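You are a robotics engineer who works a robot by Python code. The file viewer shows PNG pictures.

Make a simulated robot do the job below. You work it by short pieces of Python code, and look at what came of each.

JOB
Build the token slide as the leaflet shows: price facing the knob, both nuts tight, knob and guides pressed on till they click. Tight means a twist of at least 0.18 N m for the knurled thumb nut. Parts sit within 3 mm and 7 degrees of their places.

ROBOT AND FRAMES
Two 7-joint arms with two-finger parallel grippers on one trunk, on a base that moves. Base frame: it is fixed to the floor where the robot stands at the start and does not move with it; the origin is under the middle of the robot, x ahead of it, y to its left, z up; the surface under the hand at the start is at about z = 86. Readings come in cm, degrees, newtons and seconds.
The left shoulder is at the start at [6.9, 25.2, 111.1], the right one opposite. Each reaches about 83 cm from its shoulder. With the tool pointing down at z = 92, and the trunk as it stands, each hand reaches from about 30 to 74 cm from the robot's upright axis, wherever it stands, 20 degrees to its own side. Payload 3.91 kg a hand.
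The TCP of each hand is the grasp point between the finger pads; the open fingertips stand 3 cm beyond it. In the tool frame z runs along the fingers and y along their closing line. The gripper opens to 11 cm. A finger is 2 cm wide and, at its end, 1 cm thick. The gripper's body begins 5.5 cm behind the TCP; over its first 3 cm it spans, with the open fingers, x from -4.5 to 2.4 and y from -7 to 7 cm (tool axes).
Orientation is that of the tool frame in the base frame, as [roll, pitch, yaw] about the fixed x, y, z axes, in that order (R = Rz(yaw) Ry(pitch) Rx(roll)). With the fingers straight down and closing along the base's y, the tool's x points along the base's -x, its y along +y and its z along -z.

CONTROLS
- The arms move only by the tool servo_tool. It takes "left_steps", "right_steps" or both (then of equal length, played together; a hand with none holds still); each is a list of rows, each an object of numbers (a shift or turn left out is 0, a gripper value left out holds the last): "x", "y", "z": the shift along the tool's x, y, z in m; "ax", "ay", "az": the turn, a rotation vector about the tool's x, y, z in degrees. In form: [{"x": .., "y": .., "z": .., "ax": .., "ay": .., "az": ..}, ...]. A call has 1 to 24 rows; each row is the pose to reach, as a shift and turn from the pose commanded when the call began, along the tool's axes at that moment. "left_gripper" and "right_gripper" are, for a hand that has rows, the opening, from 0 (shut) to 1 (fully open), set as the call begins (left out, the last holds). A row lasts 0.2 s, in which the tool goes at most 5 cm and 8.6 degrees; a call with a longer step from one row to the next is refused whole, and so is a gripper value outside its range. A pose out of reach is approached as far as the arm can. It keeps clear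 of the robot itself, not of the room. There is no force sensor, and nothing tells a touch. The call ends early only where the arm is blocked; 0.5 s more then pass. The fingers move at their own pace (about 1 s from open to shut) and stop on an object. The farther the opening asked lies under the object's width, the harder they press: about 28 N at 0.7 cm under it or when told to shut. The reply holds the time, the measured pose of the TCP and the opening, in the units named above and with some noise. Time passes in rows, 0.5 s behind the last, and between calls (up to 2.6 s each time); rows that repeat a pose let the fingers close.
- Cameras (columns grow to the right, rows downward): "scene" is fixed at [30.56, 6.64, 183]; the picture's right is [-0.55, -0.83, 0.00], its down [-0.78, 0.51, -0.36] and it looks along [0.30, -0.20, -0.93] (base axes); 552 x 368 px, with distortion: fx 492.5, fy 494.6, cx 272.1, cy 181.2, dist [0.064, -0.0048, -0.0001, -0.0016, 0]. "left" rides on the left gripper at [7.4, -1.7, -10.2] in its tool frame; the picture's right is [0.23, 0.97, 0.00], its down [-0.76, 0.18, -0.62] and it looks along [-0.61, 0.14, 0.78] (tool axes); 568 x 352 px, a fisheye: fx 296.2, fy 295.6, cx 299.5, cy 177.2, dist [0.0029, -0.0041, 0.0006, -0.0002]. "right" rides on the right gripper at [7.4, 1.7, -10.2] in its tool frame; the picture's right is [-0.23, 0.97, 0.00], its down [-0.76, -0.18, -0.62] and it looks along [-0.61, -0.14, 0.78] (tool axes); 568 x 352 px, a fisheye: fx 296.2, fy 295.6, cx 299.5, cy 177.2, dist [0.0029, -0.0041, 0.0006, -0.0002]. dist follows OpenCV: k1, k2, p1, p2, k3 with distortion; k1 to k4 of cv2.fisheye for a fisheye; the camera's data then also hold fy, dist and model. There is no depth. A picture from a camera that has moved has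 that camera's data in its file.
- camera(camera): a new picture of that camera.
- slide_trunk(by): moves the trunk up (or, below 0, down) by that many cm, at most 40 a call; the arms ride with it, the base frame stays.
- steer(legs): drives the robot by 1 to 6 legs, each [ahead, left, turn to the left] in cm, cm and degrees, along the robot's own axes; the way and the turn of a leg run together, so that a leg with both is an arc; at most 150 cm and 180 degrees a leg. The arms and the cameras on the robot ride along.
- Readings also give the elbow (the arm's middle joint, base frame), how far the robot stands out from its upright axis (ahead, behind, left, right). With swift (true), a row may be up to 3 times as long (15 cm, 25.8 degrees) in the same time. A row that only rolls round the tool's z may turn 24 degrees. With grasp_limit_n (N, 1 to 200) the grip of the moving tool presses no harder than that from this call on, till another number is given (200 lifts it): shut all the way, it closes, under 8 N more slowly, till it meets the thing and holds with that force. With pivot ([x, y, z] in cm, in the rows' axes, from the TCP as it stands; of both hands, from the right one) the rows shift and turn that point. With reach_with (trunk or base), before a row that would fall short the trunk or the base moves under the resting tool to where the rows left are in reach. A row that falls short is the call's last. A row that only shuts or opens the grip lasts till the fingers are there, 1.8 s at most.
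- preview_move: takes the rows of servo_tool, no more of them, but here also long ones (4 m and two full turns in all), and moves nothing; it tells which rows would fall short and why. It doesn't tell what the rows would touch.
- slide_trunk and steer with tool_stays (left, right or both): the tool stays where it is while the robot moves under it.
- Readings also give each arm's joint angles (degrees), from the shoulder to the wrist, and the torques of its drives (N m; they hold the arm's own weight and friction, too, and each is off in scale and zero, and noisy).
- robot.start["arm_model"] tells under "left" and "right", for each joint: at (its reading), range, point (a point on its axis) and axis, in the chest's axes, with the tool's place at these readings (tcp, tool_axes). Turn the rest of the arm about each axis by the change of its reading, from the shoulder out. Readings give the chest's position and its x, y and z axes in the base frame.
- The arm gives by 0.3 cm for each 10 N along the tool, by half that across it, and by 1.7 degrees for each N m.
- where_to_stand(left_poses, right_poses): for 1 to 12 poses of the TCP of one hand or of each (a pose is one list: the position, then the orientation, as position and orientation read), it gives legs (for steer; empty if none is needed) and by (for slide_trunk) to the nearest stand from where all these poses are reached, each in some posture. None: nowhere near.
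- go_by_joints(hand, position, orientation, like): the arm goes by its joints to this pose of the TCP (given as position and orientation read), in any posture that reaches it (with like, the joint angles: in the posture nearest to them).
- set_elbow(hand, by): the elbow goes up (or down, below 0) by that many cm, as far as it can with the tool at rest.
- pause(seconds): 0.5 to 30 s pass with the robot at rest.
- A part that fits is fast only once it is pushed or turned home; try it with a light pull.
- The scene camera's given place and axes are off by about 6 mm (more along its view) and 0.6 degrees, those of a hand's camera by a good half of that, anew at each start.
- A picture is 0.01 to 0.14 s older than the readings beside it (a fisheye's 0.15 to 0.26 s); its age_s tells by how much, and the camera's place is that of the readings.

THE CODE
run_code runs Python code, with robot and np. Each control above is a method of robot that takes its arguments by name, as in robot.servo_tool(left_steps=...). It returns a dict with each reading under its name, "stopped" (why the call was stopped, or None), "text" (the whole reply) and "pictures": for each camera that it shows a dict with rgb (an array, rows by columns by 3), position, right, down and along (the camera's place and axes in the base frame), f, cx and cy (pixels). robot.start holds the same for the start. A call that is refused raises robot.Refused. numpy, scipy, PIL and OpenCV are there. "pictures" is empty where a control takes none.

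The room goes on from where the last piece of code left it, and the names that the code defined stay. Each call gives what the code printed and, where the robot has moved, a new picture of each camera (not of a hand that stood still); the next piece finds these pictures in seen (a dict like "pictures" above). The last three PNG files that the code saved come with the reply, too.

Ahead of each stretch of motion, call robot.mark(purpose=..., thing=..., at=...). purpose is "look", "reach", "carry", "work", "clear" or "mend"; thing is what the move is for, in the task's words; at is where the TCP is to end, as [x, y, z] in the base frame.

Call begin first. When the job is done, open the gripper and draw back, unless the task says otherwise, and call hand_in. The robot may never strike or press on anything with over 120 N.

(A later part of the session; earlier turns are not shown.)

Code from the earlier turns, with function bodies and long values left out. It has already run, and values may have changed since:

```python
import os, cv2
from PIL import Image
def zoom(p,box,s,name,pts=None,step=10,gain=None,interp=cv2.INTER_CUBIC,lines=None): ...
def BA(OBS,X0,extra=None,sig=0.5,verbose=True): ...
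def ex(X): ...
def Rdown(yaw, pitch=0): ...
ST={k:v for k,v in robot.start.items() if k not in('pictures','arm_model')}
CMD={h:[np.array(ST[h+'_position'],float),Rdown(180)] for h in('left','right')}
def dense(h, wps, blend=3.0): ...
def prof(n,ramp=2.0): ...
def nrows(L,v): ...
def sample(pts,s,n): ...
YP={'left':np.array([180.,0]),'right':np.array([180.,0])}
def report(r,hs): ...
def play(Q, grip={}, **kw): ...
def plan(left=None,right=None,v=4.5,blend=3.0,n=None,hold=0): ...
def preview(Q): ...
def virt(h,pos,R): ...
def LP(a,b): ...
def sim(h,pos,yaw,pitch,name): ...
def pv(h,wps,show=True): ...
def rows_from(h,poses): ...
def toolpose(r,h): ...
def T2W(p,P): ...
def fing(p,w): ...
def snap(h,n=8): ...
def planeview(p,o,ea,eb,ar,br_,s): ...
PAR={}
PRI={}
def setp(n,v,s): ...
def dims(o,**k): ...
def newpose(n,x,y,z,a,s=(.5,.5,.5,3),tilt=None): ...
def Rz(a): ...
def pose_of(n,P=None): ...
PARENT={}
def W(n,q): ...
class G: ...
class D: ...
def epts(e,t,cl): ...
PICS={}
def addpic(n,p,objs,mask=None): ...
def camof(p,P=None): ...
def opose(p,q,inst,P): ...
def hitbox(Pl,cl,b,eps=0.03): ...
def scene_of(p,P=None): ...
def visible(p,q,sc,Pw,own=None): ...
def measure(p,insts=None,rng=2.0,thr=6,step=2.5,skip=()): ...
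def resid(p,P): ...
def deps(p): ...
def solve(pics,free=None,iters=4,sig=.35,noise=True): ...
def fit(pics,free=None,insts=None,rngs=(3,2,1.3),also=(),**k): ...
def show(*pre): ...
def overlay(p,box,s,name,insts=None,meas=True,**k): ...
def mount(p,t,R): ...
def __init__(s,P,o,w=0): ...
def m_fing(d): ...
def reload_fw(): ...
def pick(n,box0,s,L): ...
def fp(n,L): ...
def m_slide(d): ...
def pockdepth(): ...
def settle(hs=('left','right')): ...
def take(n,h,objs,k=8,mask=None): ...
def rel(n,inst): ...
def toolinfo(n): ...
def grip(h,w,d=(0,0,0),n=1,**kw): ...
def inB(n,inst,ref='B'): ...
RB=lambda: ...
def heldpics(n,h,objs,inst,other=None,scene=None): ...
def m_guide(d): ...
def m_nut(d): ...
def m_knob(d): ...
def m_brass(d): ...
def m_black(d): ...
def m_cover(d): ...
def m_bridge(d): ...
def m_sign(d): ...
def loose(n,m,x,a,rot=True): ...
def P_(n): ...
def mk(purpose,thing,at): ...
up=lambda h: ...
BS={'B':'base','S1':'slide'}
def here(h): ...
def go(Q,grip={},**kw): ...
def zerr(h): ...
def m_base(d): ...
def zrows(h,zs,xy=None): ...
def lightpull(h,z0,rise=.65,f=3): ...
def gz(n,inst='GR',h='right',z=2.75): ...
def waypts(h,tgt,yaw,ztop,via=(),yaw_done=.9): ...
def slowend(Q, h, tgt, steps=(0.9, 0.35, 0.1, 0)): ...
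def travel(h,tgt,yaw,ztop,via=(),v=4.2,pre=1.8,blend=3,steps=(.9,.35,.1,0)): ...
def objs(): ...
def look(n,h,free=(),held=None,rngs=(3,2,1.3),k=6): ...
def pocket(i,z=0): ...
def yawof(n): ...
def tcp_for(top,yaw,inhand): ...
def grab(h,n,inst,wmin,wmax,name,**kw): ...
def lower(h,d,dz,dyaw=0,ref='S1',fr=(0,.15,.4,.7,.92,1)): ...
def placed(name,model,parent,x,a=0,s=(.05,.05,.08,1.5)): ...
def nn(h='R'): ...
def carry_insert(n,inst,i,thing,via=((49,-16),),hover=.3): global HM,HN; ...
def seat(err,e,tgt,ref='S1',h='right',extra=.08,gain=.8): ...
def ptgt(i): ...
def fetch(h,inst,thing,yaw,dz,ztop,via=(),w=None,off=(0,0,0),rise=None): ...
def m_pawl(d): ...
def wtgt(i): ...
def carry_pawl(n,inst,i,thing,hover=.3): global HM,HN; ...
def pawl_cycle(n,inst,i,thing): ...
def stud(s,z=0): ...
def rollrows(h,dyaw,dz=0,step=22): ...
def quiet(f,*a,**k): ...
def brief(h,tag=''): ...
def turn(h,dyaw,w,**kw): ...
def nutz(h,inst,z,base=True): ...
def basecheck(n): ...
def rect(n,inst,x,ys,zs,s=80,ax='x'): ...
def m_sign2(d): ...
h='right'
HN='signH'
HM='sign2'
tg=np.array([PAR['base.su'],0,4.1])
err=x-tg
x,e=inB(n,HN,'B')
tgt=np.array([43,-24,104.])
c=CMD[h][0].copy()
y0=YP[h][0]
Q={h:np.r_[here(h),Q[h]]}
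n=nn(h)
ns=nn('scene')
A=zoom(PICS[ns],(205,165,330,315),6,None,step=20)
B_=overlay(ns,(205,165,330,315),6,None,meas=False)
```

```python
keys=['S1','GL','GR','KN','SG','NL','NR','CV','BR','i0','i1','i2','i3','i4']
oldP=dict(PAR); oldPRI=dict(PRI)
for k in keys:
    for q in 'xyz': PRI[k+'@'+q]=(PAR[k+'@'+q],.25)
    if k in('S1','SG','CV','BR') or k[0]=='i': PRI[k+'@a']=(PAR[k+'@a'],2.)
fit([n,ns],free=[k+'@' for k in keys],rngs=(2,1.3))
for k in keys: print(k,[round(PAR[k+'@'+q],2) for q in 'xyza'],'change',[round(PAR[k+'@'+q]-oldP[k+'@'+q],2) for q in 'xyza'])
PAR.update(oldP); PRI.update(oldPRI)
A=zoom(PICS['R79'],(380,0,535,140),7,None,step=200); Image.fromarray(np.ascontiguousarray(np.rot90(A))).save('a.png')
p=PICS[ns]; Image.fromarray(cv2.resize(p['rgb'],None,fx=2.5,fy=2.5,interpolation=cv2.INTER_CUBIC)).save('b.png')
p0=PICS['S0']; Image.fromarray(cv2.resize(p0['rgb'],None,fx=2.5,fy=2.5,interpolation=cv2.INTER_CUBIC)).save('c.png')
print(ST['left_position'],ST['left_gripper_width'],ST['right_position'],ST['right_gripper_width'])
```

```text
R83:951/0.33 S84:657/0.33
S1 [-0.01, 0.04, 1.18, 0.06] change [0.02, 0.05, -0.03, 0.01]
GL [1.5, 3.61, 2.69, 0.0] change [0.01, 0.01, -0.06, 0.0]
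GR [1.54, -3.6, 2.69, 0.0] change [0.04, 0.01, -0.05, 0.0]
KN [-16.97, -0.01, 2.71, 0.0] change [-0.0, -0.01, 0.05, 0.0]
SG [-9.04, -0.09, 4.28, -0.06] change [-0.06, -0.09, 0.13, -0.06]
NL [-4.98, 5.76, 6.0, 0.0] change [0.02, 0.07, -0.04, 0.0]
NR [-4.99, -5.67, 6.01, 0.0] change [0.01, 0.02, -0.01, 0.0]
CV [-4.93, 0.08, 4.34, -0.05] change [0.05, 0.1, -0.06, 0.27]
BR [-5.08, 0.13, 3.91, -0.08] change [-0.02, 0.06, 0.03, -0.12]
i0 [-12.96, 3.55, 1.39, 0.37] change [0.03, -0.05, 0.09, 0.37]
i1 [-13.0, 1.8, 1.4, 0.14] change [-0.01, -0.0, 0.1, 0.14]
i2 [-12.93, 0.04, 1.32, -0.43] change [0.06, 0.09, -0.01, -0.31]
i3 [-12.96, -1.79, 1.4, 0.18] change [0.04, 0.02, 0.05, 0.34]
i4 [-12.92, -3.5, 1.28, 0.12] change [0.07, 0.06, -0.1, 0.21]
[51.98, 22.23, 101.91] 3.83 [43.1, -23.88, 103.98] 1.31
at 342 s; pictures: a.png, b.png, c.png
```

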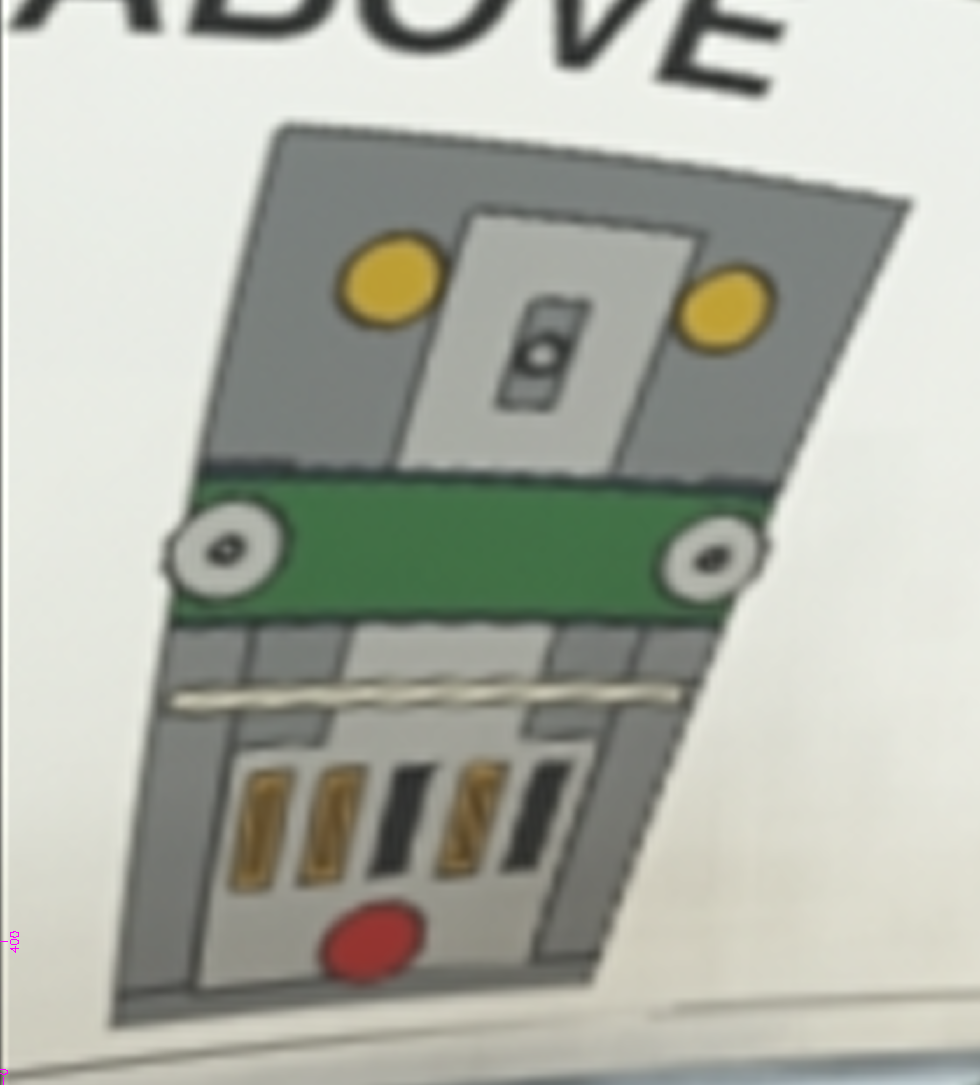

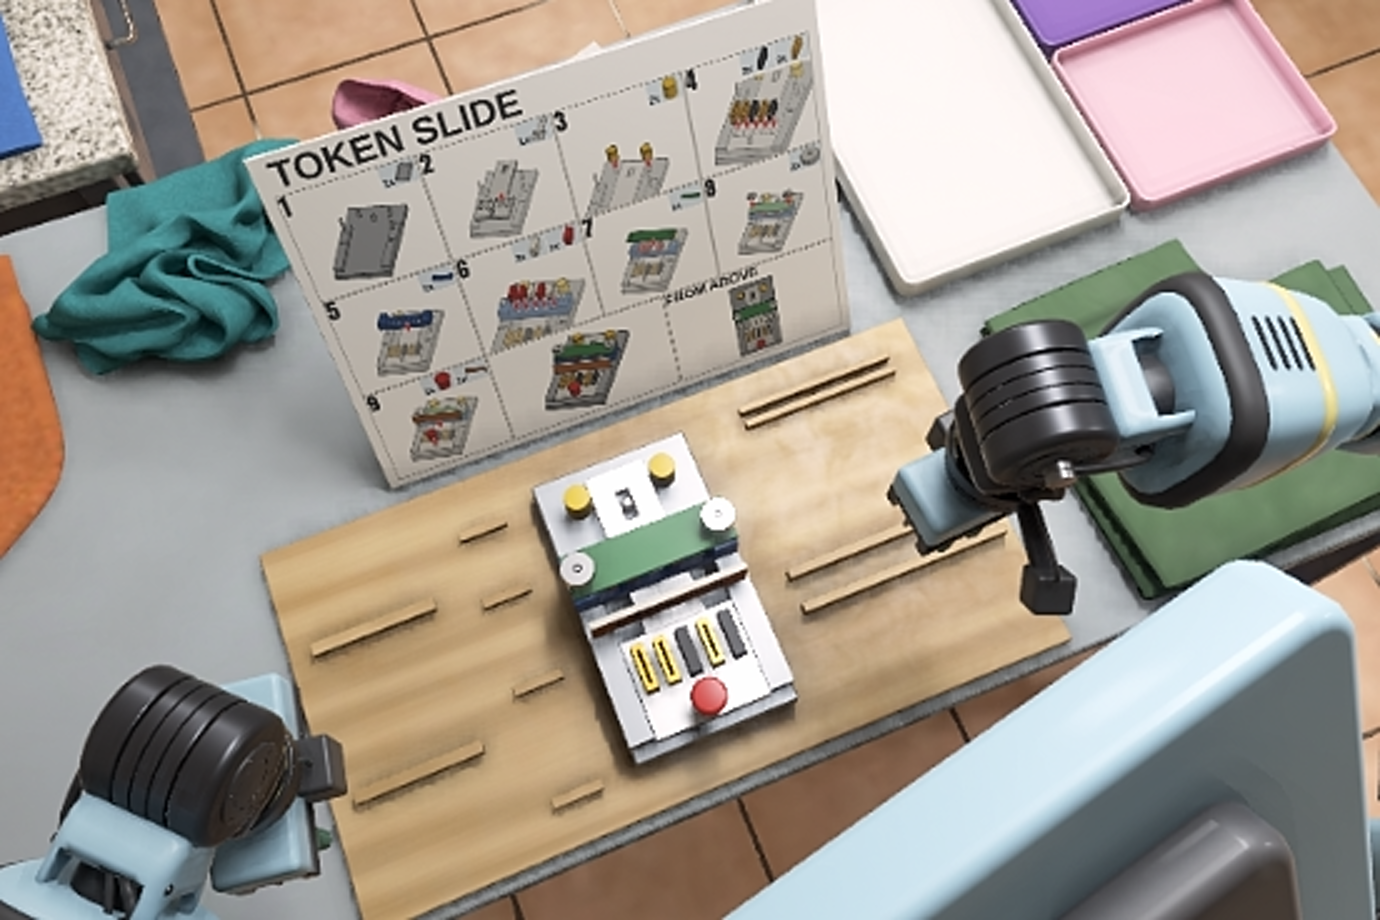

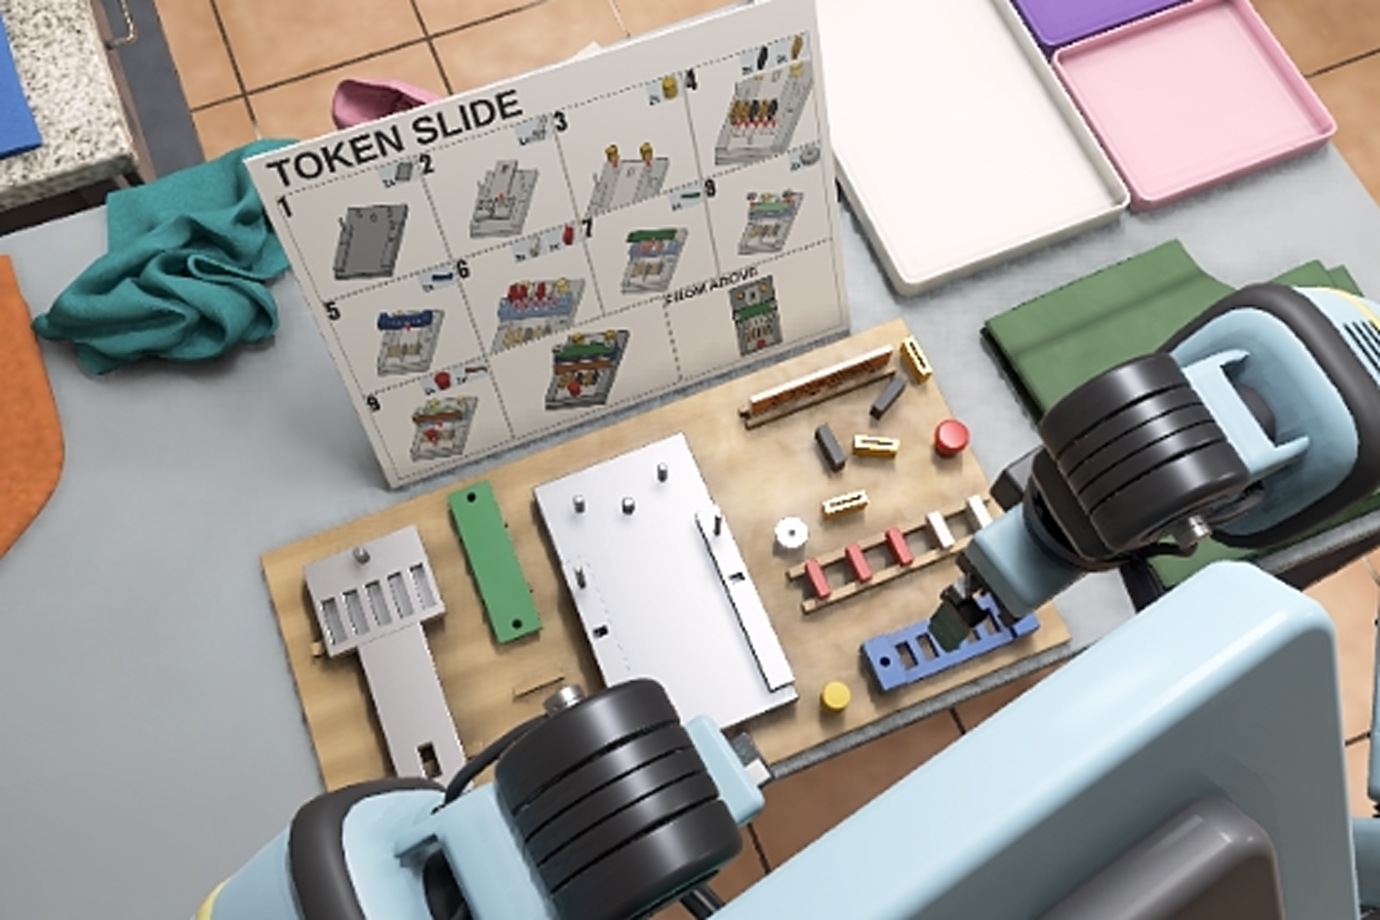

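```python
mk('clear','token slide',CMD['right'][0])
r=play({'left':here('left'),'right':here('right')},grip={'left':8,'right':8})
```

```text
t 343.2 stopped: None
  left pos [51.98, 22.23, 101.91] err [-0.02  0.23 -0.09] rot err [-0.06   0.128 -0.1  ] w 8.02 
    q [123.8, 42.9, -81.8, 98.9, 95.9, -101.1, -53.2] tq [16.62, -1.05, 8.94, -0.67, 0.15, 0.01, 0.02]
  right pos [43.11, -23.87, 103.99] err [ 0.11  0.13 -0.01] rot err [-0.028 -0.198  0.1  ] w 7.93 
    q [123.1, 53.1, -75.0, 118.7, -78.4, 104.9, -104.6] tq [14.45, -1.3, 7.41, -1.8, -0.2, 0.14, -0.13]
  > left joints allow a turn about the tool's z of: [120.0, -220.0]
  > right joints allow a turn about the tool's z of: [280.0, -60.0]
  chest [5.1, 0.06, 112.85]
at 343 s; pictures: scene, right, left
```

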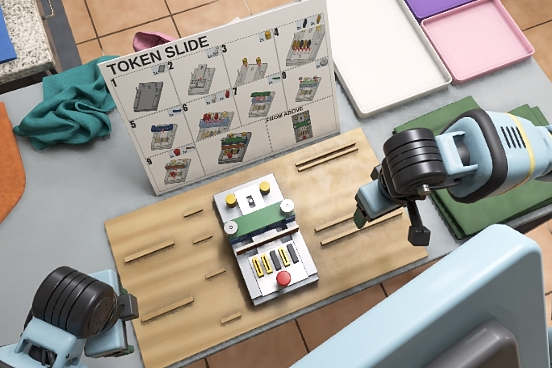

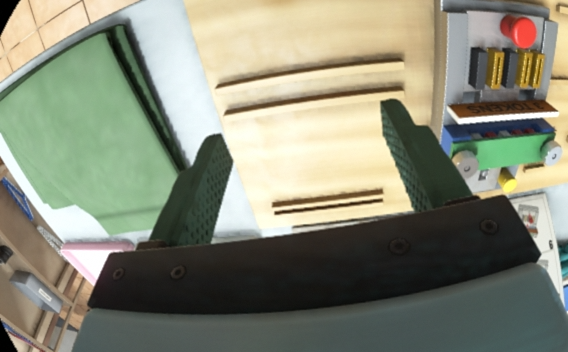

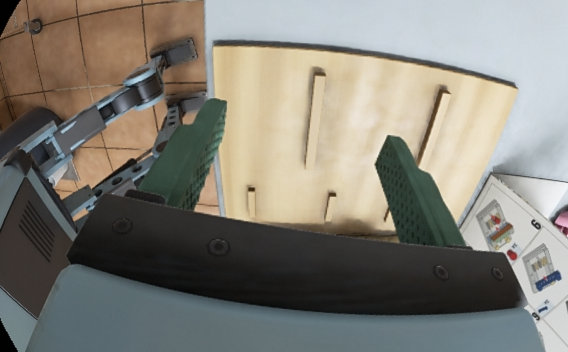

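Request:
hand_in()

```text
Handed in.
```

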